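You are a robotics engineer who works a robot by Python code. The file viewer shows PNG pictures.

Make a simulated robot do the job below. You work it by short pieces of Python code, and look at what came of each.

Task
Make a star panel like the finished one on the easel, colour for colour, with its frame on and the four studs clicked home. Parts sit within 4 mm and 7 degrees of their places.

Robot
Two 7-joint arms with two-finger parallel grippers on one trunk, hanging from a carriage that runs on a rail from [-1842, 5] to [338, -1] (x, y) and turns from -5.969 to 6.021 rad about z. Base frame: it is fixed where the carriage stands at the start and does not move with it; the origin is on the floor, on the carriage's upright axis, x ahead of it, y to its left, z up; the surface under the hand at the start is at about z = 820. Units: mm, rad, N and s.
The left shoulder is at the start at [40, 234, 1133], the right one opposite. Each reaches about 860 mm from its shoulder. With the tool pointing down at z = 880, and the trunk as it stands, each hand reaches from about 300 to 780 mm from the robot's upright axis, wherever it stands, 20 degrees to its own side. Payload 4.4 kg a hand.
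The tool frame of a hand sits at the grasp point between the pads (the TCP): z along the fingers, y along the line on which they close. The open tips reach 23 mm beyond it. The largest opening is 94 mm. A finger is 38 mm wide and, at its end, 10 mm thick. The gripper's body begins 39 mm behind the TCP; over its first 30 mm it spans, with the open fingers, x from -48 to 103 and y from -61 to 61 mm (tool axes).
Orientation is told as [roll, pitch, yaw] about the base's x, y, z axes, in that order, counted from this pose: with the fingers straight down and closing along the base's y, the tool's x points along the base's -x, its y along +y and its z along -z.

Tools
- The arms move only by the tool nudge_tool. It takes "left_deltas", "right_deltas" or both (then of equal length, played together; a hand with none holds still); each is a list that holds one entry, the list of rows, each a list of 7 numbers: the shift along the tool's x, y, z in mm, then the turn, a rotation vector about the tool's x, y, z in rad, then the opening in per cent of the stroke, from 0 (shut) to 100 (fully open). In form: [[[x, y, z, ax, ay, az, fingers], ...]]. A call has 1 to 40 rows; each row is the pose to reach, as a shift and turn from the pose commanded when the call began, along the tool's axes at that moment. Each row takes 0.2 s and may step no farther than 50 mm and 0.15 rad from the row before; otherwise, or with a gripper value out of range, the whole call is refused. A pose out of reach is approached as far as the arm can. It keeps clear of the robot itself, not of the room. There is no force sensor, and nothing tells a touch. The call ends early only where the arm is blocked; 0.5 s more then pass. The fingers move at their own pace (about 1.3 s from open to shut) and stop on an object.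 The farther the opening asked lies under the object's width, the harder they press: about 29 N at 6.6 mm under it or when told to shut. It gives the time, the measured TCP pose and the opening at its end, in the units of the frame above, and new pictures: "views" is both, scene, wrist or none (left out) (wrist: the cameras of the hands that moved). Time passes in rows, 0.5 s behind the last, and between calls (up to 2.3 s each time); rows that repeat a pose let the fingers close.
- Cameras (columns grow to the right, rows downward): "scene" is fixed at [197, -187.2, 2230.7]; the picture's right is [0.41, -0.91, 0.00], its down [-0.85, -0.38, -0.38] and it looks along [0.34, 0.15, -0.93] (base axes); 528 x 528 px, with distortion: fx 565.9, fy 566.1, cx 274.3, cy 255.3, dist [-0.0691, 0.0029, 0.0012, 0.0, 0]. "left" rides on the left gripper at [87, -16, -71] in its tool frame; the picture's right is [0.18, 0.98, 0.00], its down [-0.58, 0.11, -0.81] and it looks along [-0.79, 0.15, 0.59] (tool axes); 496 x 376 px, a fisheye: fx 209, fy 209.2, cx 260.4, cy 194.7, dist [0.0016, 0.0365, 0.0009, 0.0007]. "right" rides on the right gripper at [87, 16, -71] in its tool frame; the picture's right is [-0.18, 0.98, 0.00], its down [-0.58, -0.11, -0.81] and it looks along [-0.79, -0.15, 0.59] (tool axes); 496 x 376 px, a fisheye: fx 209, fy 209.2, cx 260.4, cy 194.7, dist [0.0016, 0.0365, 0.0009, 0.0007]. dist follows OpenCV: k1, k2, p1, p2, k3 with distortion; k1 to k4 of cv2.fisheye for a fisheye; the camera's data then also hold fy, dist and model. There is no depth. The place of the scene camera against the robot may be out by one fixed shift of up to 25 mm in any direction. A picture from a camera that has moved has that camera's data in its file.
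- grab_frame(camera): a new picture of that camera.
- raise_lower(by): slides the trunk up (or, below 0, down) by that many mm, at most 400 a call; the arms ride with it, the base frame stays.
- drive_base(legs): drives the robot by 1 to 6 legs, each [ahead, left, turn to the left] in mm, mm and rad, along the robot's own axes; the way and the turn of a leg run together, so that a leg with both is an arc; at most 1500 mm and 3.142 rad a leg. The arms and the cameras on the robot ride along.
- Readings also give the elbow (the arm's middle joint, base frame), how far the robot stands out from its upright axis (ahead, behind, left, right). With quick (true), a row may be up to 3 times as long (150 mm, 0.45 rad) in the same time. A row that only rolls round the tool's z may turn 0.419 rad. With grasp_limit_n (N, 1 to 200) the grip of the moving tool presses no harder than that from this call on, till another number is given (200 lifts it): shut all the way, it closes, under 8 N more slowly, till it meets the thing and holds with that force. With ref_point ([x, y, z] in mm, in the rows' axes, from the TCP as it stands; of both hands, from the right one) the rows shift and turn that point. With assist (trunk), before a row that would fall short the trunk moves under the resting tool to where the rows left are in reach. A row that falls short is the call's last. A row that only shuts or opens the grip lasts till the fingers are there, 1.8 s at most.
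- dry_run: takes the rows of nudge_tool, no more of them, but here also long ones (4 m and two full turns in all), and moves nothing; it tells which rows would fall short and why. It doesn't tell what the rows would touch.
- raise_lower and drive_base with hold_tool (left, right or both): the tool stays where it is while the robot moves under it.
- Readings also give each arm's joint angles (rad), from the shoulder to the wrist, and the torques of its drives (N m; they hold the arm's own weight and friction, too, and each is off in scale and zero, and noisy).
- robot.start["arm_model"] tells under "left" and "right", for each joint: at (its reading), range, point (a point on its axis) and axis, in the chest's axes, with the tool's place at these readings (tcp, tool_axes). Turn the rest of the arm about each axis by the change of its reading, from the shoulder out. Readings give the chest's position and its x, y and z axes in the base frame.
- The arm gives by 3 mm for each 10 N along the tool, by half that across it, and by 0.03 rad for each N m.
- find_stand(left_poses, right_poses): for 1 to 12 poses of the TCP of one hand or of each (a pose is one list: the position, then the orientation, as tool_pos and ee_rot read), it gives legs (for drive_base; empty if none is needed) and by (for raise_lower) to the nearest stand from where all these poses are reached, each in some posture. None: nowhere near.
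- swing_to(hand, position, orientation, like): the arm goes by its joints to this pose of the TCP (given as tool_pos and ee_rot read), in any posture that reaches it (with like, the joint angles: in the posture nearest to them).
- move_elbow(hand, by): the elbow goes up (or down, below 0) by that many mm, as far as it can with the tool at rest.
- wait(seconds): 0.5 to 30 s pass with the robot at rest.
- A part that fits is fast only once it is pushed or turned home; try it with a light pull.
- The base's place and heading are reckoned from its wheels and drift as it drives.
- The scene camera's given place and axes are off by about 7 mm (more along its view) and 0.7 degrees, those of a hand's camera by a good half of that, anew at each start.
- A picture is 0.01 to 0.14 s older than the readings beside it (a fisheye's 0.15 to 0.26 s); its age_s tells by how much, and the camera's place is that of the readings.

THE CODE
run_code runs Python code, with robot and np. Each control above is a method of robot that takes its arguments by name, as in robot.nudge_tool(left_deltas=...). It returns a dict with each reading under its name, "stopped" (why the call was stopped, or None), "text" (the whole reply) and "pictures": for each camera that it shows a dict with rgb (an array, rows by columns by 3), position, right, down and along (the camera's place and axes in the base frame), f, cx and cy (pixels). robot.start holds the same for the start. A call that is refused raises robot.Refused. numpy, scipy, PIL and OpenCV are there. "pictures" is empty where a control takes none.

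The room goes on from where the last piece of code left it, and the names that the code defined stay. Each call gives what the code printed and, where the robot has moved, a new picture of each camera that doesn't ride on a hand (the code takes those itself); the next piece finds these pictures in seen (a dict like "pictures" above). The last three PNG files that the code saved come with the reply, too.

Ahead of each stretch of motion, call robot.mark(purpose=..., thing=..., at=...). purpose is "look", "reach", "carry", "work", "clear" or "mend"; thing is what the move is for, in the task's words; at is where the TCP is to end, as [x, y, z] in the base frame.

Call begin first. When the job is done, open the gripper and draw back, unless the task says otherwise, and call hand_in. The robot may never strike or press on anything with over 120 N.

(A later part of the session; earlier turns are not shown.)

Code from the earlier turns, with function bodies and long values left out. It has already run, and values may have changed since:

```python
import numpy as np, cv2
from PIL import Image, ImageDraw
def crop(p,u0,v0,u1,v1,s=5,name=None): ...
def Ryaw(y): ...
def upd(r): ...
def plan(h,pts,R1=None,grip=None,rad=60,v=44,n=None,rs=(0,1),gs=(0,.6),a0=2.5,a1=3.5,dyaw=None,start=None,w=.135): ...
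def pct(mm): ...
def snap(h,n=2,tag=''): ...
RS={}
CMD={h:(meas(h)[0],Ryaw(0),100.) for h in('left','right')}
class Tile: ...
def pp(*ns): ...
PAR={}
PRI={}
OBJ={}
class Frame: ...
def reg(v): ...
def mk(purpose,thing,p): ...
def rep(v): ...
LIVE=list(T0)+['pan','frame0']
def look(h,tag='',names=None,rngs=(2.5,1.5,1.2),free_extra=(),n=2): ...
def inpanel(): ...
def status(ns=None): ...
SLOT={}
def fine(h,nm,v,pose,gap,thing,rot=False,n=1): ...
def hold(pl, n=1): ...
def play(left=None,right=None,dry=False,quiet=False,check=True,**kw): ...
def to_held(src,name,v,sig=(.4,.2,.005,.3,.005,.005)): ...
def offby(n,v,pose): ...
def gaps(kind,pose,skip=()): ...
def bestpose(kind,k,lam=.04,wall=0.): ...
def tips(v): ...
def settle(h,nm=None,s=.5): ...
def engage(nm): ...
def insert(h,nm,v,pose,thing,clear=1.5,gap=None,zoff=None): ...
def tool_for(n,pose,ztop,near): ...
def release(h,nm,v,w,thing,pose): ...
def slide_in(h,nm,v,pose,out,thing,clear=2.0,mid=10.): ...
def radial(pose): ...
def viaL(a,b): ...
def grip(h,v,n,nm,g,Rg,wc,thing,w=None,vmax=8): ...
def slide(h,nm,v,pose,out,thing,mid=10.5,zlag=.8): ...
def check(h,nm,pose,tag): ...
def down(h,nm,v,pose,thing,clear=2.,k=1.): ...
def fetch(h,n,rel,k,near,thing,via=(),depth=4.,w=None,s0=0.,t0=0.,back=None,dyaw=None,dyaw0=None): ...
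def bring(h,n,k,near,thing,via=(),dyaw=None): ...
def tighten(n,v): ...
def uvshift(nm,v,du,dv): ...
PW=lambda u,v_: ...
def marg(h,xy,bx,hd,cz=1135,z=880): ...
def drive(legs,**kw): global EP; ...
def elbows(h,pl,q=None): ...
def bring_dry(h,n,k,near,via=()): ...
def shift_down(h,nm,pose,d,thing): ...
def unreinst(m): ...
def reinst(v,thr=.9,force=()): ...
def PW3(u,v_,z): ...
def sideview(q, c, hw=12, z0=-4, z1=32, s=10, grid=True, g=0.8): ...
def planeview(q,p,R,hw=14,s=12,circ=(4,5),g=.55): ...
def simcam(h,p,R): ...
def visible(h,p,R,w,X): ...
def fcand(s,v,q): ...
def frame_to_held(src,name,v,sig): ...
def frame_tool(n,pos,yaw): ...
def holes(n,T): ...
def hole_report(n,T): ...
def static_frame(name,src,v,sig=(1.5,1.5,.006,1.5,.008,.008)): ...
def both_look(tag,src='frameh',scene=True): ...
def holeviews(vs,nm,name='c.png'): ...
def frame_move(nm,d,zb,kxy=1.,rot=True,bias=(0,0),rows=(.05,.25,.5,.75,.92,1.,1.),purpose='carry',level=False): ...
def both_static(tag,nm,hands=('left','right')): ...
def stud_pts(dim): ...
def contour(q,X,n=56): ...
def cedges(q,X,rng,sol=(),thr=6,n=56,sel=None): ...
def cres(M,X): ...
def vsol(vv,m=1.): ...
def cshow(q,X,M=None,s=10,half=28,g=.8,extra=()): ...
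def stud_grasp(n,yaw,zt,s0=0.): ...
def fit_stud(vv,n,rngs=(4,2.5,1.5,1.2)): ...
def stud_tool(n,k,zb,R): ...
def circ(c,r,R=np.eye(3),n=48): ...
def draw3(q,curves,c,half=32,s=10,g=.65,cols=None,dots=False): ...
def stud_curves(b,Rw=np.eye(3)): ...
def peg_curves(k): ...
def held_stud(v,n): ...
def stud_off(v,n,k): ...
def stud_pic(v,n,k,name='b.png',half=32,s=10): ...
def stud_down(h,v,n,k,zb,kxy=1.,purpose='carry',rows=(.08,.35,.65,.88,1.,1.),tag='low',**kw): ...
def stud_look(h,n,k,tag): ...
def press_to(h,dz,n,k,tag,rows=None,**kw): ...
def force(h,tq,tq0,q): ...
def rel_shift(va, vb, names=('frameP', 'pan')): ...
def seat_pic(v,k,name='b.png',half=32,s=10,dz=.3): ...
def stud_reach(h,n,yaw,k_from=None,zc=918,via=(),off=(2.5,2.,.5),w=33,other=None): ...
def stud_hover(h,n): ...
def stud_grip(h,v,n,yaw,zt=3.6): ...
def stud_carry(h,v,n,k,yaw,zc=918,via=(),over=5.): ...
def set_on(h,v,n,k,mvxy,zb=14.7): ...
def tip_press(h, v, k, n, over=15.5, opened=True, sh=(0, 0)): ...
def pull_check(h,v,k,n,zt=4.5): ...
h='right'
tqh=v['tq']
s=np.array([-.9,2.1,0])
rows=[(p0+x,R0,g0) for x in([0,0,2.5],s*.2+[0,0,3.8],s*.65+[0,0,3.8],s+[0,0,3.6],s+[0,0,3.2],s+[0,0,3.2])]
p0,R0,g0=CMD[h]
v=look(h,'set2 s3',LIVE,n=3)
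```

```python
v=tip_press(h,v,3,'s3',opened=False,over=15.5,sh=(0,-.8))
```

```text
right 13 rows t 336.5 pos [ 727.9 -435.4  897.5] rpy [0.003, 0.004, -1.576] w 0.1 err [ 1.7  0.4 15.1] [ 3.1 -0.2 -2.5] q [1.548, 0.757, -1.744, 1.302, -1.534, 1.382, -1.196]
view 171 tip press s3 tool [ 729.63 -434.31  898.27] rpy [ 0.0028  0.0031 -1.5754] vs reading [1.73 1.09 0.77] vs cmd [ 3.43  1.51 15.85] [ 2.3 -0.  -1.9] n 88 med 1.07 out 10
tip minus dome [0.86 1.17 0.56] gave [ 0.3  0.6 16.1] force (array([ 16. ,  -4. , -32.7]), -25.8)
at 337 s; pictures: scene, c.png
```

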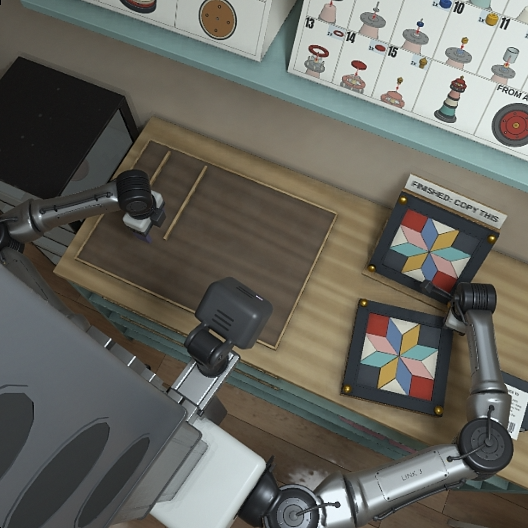

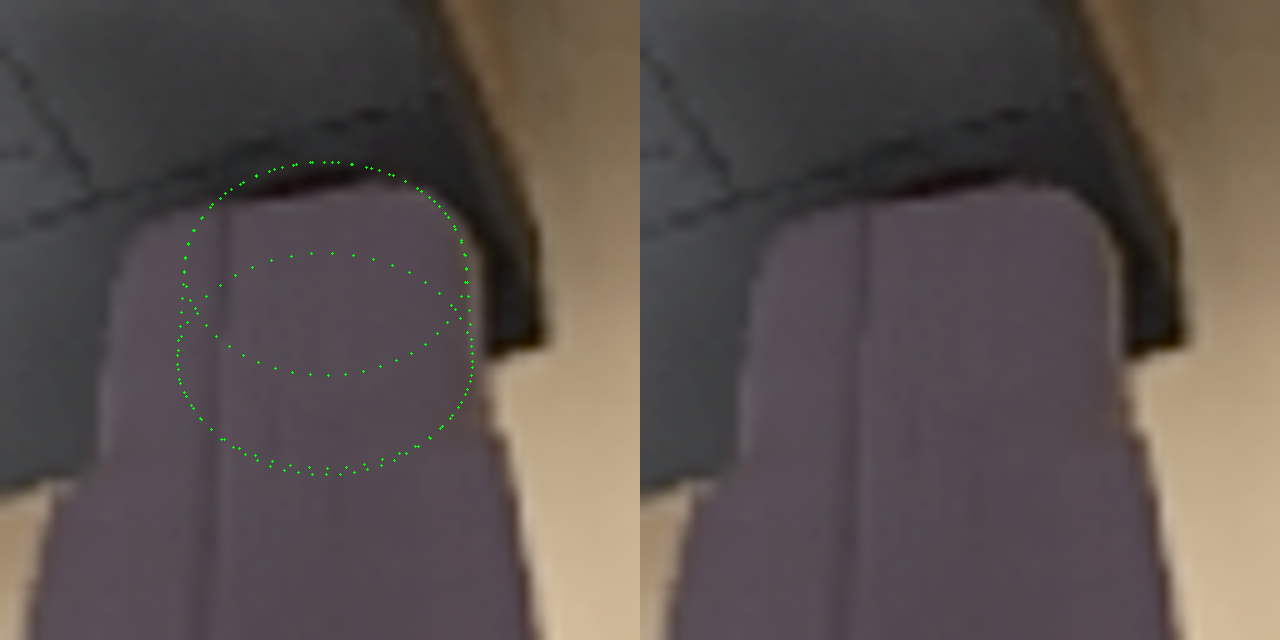

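```python
v=pull_check(h,v,3,'s3',zt=4.8)
```

```text
right 8 rows t 339.5 pos [ 728.6 -434.4  886.2] rpy [0.006, 0.001, -1.577] w 18.4 err [ 2.4  1.4 -1. ] [ 0.1 -3.2 -3.5] q [1.527, 0.756, -1.744, 1.295, -1.546, 1.36, -1.197]
view 172 regrip s3 tool [ 729.33 -433.3   885.46] rpy [ 0.0072  0.0026 -1.5752] vs reading [ 0.73  1.1  -0.74] vs cmd [ 3.12  2.53 -1.72] [ 1.8 -4.4 -1.7] n 88 med 1.37 out 14
right 3 rows t 340.2 pos [ 728.5 -435.8  885.3] rpy [0.006, -0.001, -1.577] w 18.4 err [ 2.3  0.  -4.9] [-1.9 -3.2 -3.5] q [1.529, 0.759, -1.744, 1.3, -1.548, 1.36, -1.196]
view 173 pull s3 tool [ 729.26 -433.3   885.3 ] rpy [ 0.0069  0.0021 -1.5754] vs reading [ 0.76  2.5  -0.  ] vs cmd [ 3.05  2.53 -4.88] [ 1.2 -4.2 -1.8] n 88 med 1.26 out 11
pull (array([-6.5,  2.4,  8.2]), 5.3) hand rose by (read) -0.900000000000091
view shift [-0.07  0.   -0.16] turn [-0.6  0.3 -0.1]
at 340 s; pictures: scene, b.png
```

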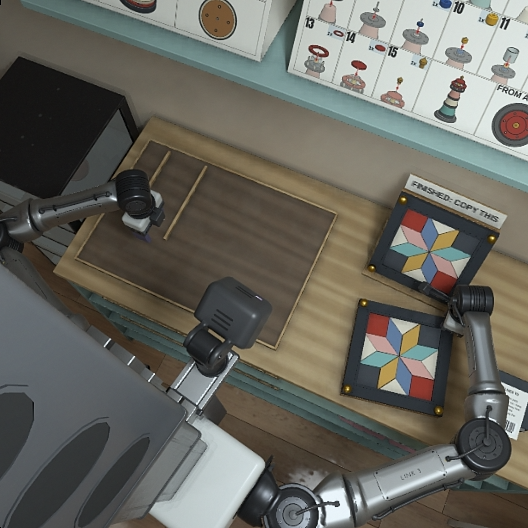

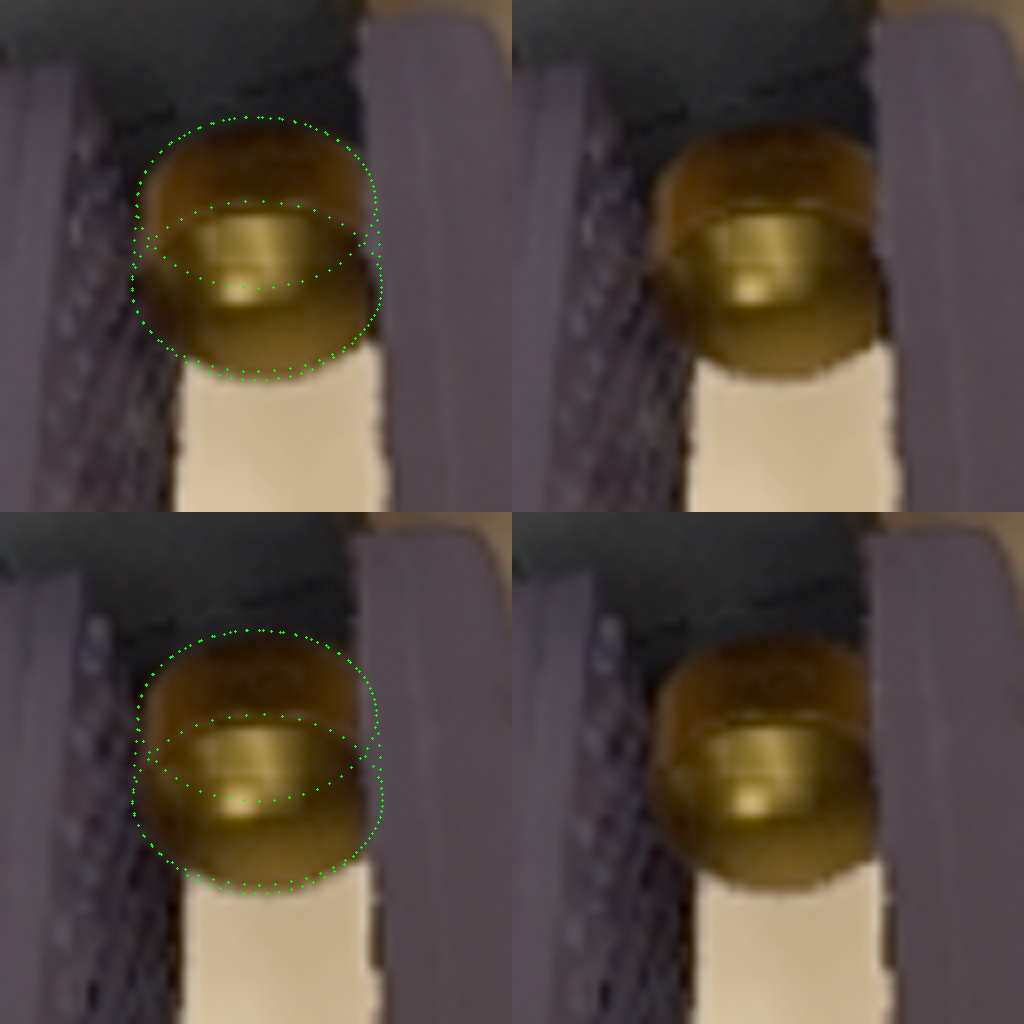

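```python
p0,R0,_=CMD[h]; mk('clear','stud',p0); play(right=[(p0,R0,pct(28))],quiet=True)
plR=hold(plan(h,[np.r_[p0[:2],935],[525,-455,1010]],Ryaw(np.radians(-25)),grip=100.,rad=35,v=40,rs=(.2,1),gs=(.35,1),a0=2.5,a1=4,w=.14))
r=play(right=plR,dry=True); assert 'every row' in r['text']
mk('clear','star panel',plR[-1][0]); play(right=plR)
upd(robot.wait(seconds=1.))
v=look(h,'final',LIVE,n=4); rep(v)
Image.fromarray(cv2.resize(v['rgb'],None,fx=2,fy=2,interpolation=cv2.INTER_CUBIC)).save('a.png')
vs=reg(snap('scene',6,'final scene')); crop(vs,320,160,520,430,4,'b.png');
```

```text
15 rows: every row is in reach
right 15 rows t 344.4 pos [ 526.  -451.9 1007.6] rpy [-0.001, -0.004, -0.435] w 94.0 err [ 1.   3.1 -2.4] [-2.6 -3.2  1.3] q [1.766, 1.293, -1.67, 2.054, -1.485, 1.621, -2.117]
view 174 final tool [ 526.53 -452.47 1010.55] rpy [-0.0003 -0.0019 -0.4332] vs reading [ 0.43 -0.47  3.05] vs cmd [1.53 2.53 0.55] [-1.  -1.6  3.1] n 116 med 0.73 out 5
at 345 s; pictures: scene, a.png, b.png
```

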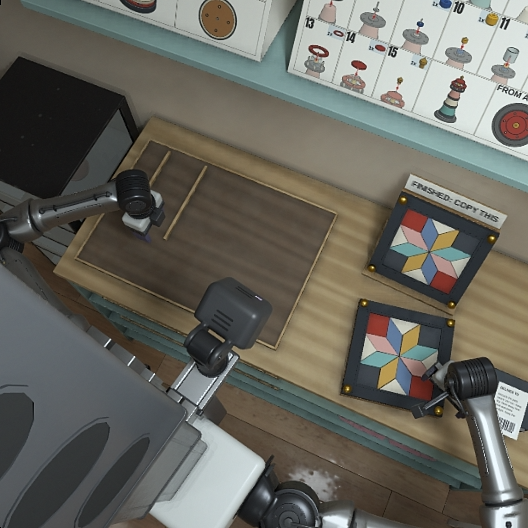

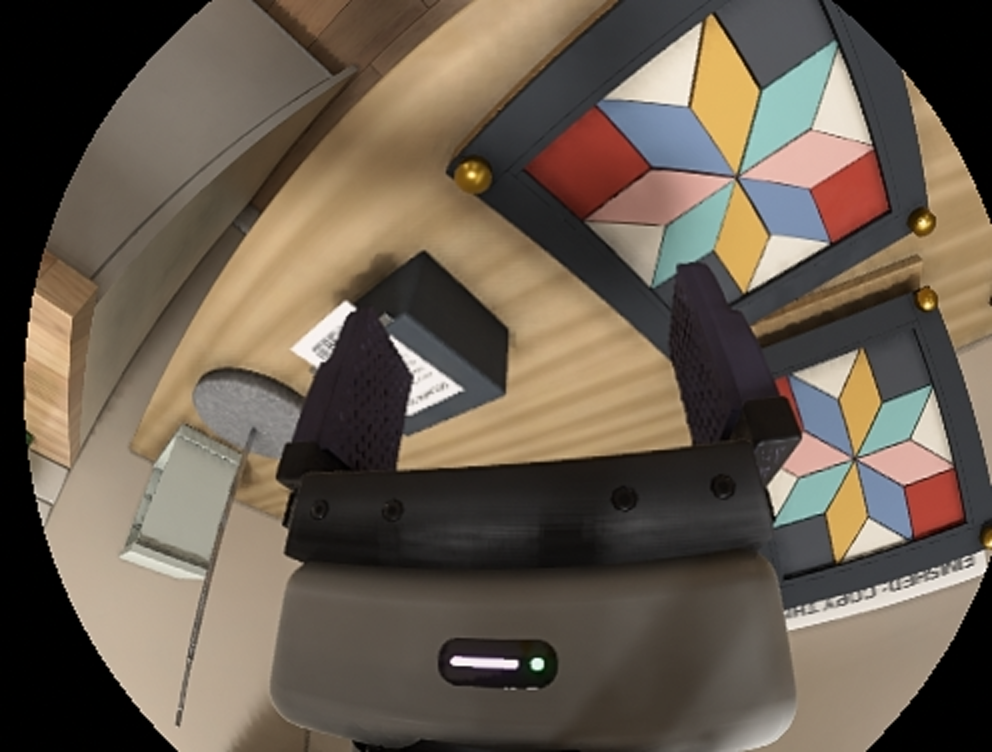

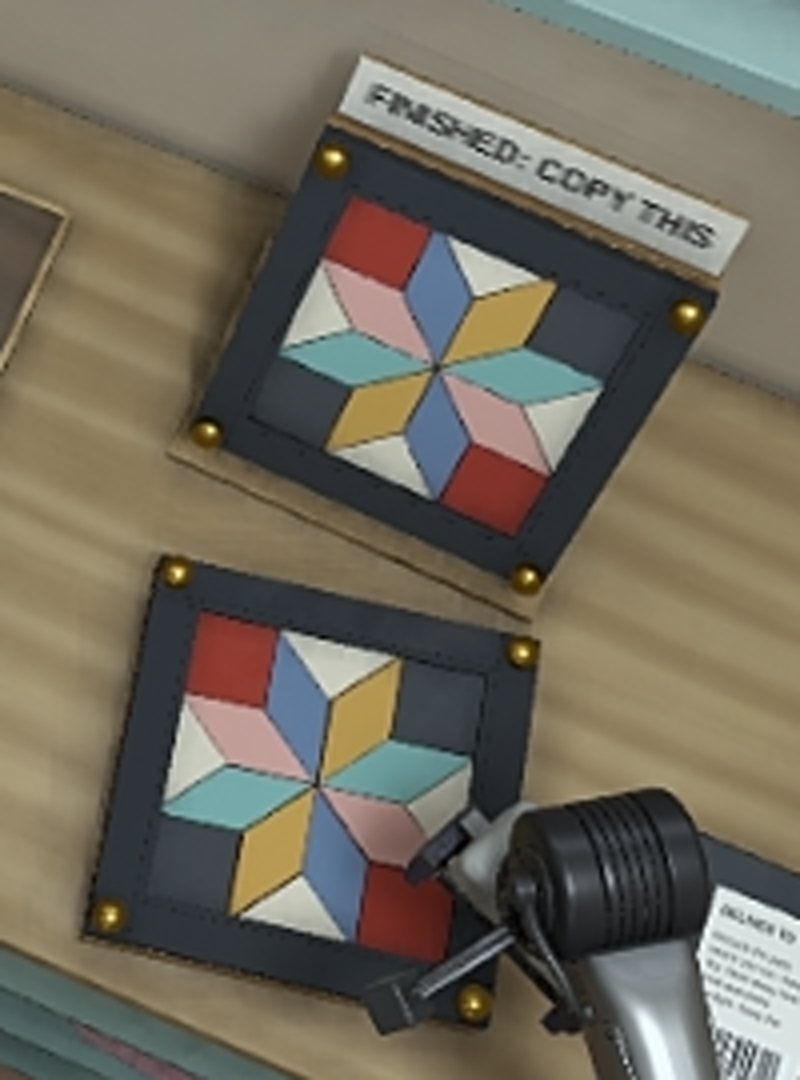

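```python
for n in inpanel():
    m=n+'z'; Tile(m,OBJ[n].kind,PAR[n],2); PRI[m][1][:]=[1.5,1.5,.02]; SLOT[m]=SLOT[n]; LIVE[LIVE.index(n)]=m
Frame('frameZ',PAR['frameP'],(1.,1.,.005,1.,.004,.004)); LIVE[LIVE.index('frameP')]='frameZ'
v=look(h,'final2',LIVE,n=4,free_extra=inpanel()+['frameZ']); rep(v); status(); pp('frameZ','pan'); hole_report('frameZ',None)
s0=robot.start['pictures']['scene']['rgb']
Image.fromarray(np.hstack([s0,vs['rgb']])).resize((1584,792),Image.BICUBIC).save('a.png')
print(RS['left_gripper_width'],RS['right_gripper_width'],RS['left_tool_pos'],RS['right_tool_pos'])
```

```text
view 176 final2 tool [ 526.41 -452.02 1009.97] rpy [ 0.0003 -0.0007 -0.4377] vs reading [ 0.31 -0.02  2.47] vs cmd [ 1.41  2.98 -0.03] [-0.1 -0.8 -1.4] n 114 med 0.39 out 0
  yel1pFz ('di', 7) off uv [ 0.64 -0.22] deg -0.52
  yel2pFz ('di', 3) off uv [0.69 0.76] deg -0.44
  pink2pFz ('di', 1) off uv [0.44 0.46] deg -0.42
  pink1pFz ('di', 5) off uv [0.34 1.35] deg -0.68
  blue1pFz ('di', 0) off uv [-1.32  0.56] deg -0.61
  blue2pFz ('di', 4) off uv [-0.43  1.12] deg -0.68
  teal2pFz ('di', 2) off uv [0.11 1.39] deg 0.1
  teal1pFz ('di', 6) off uv [ 0.95 -0.16] deg 0.52
  tr2pFz ('tr', 1) off uv [1.05 0.6 ] deg 0.09
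  tr3pFz ('tr', 3) off uv [-0.13  0.83] deg -0.48
  tr4pFz ('tr', 0) off uv [-1.72  1.46] deg -0.42
  red1pFz ('sq', 0) off uv [-0.84 -0.87] deg -0.07
  grey1pFz ('sq', 1) off uv [1.47 1.27] deg 0.14
  tr1pFz ('tr', 2) off uv [0.4  0.56] deg -0.29
  grey2pFz ('sq', 3) off uv [-0.57  0.62] deg -0.28
  red2pFz ('sq', 2) off uv [1.51 1.39] deg -0.69
frameZ [ 600.0269 -347.8545    0.185   858.463     0.0003   -0.0002] +- [0.2685 0.3867 0.0021 0.3918 0.0031 0.0024]
pan [ 599.449  -347.6285    0.1893] +- [0.085  0.0818 0.0003]
holes - pegs (u,v, bottom over rim): [[1.0, -0.8, 0.21], [1.0, 0.14, 0.16], [0.06, 0.14, 0.1], [0.06, -0.8, 0.15]]
59.8 94.0 [614.6, 329.8, 1001.7] [526.1, -452.0, 1007.5]
at 345 s; pictures: a.png
```

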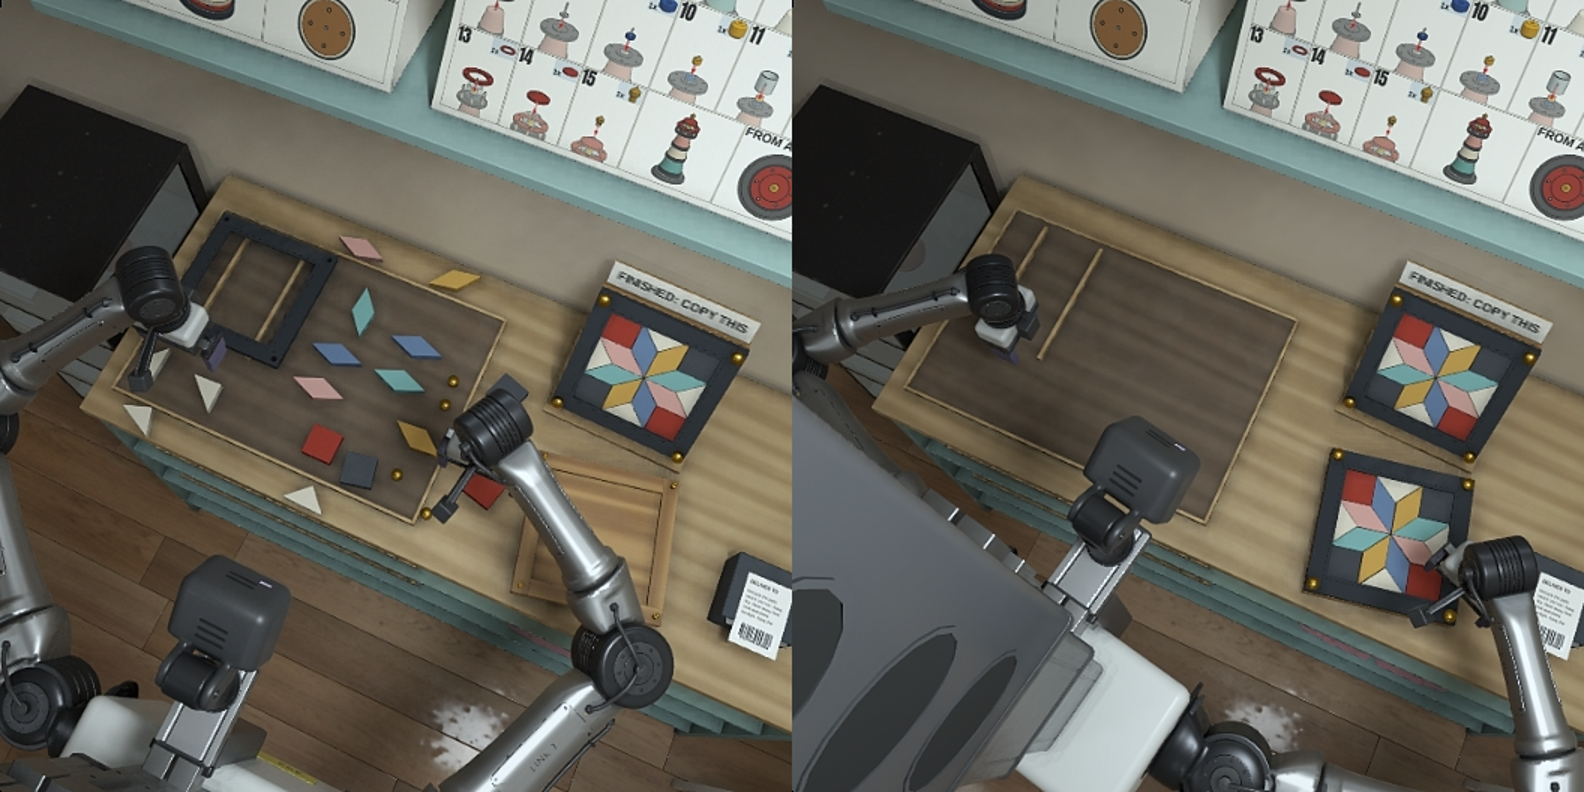

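Request:
hand_in()

```text
Handed in.
```

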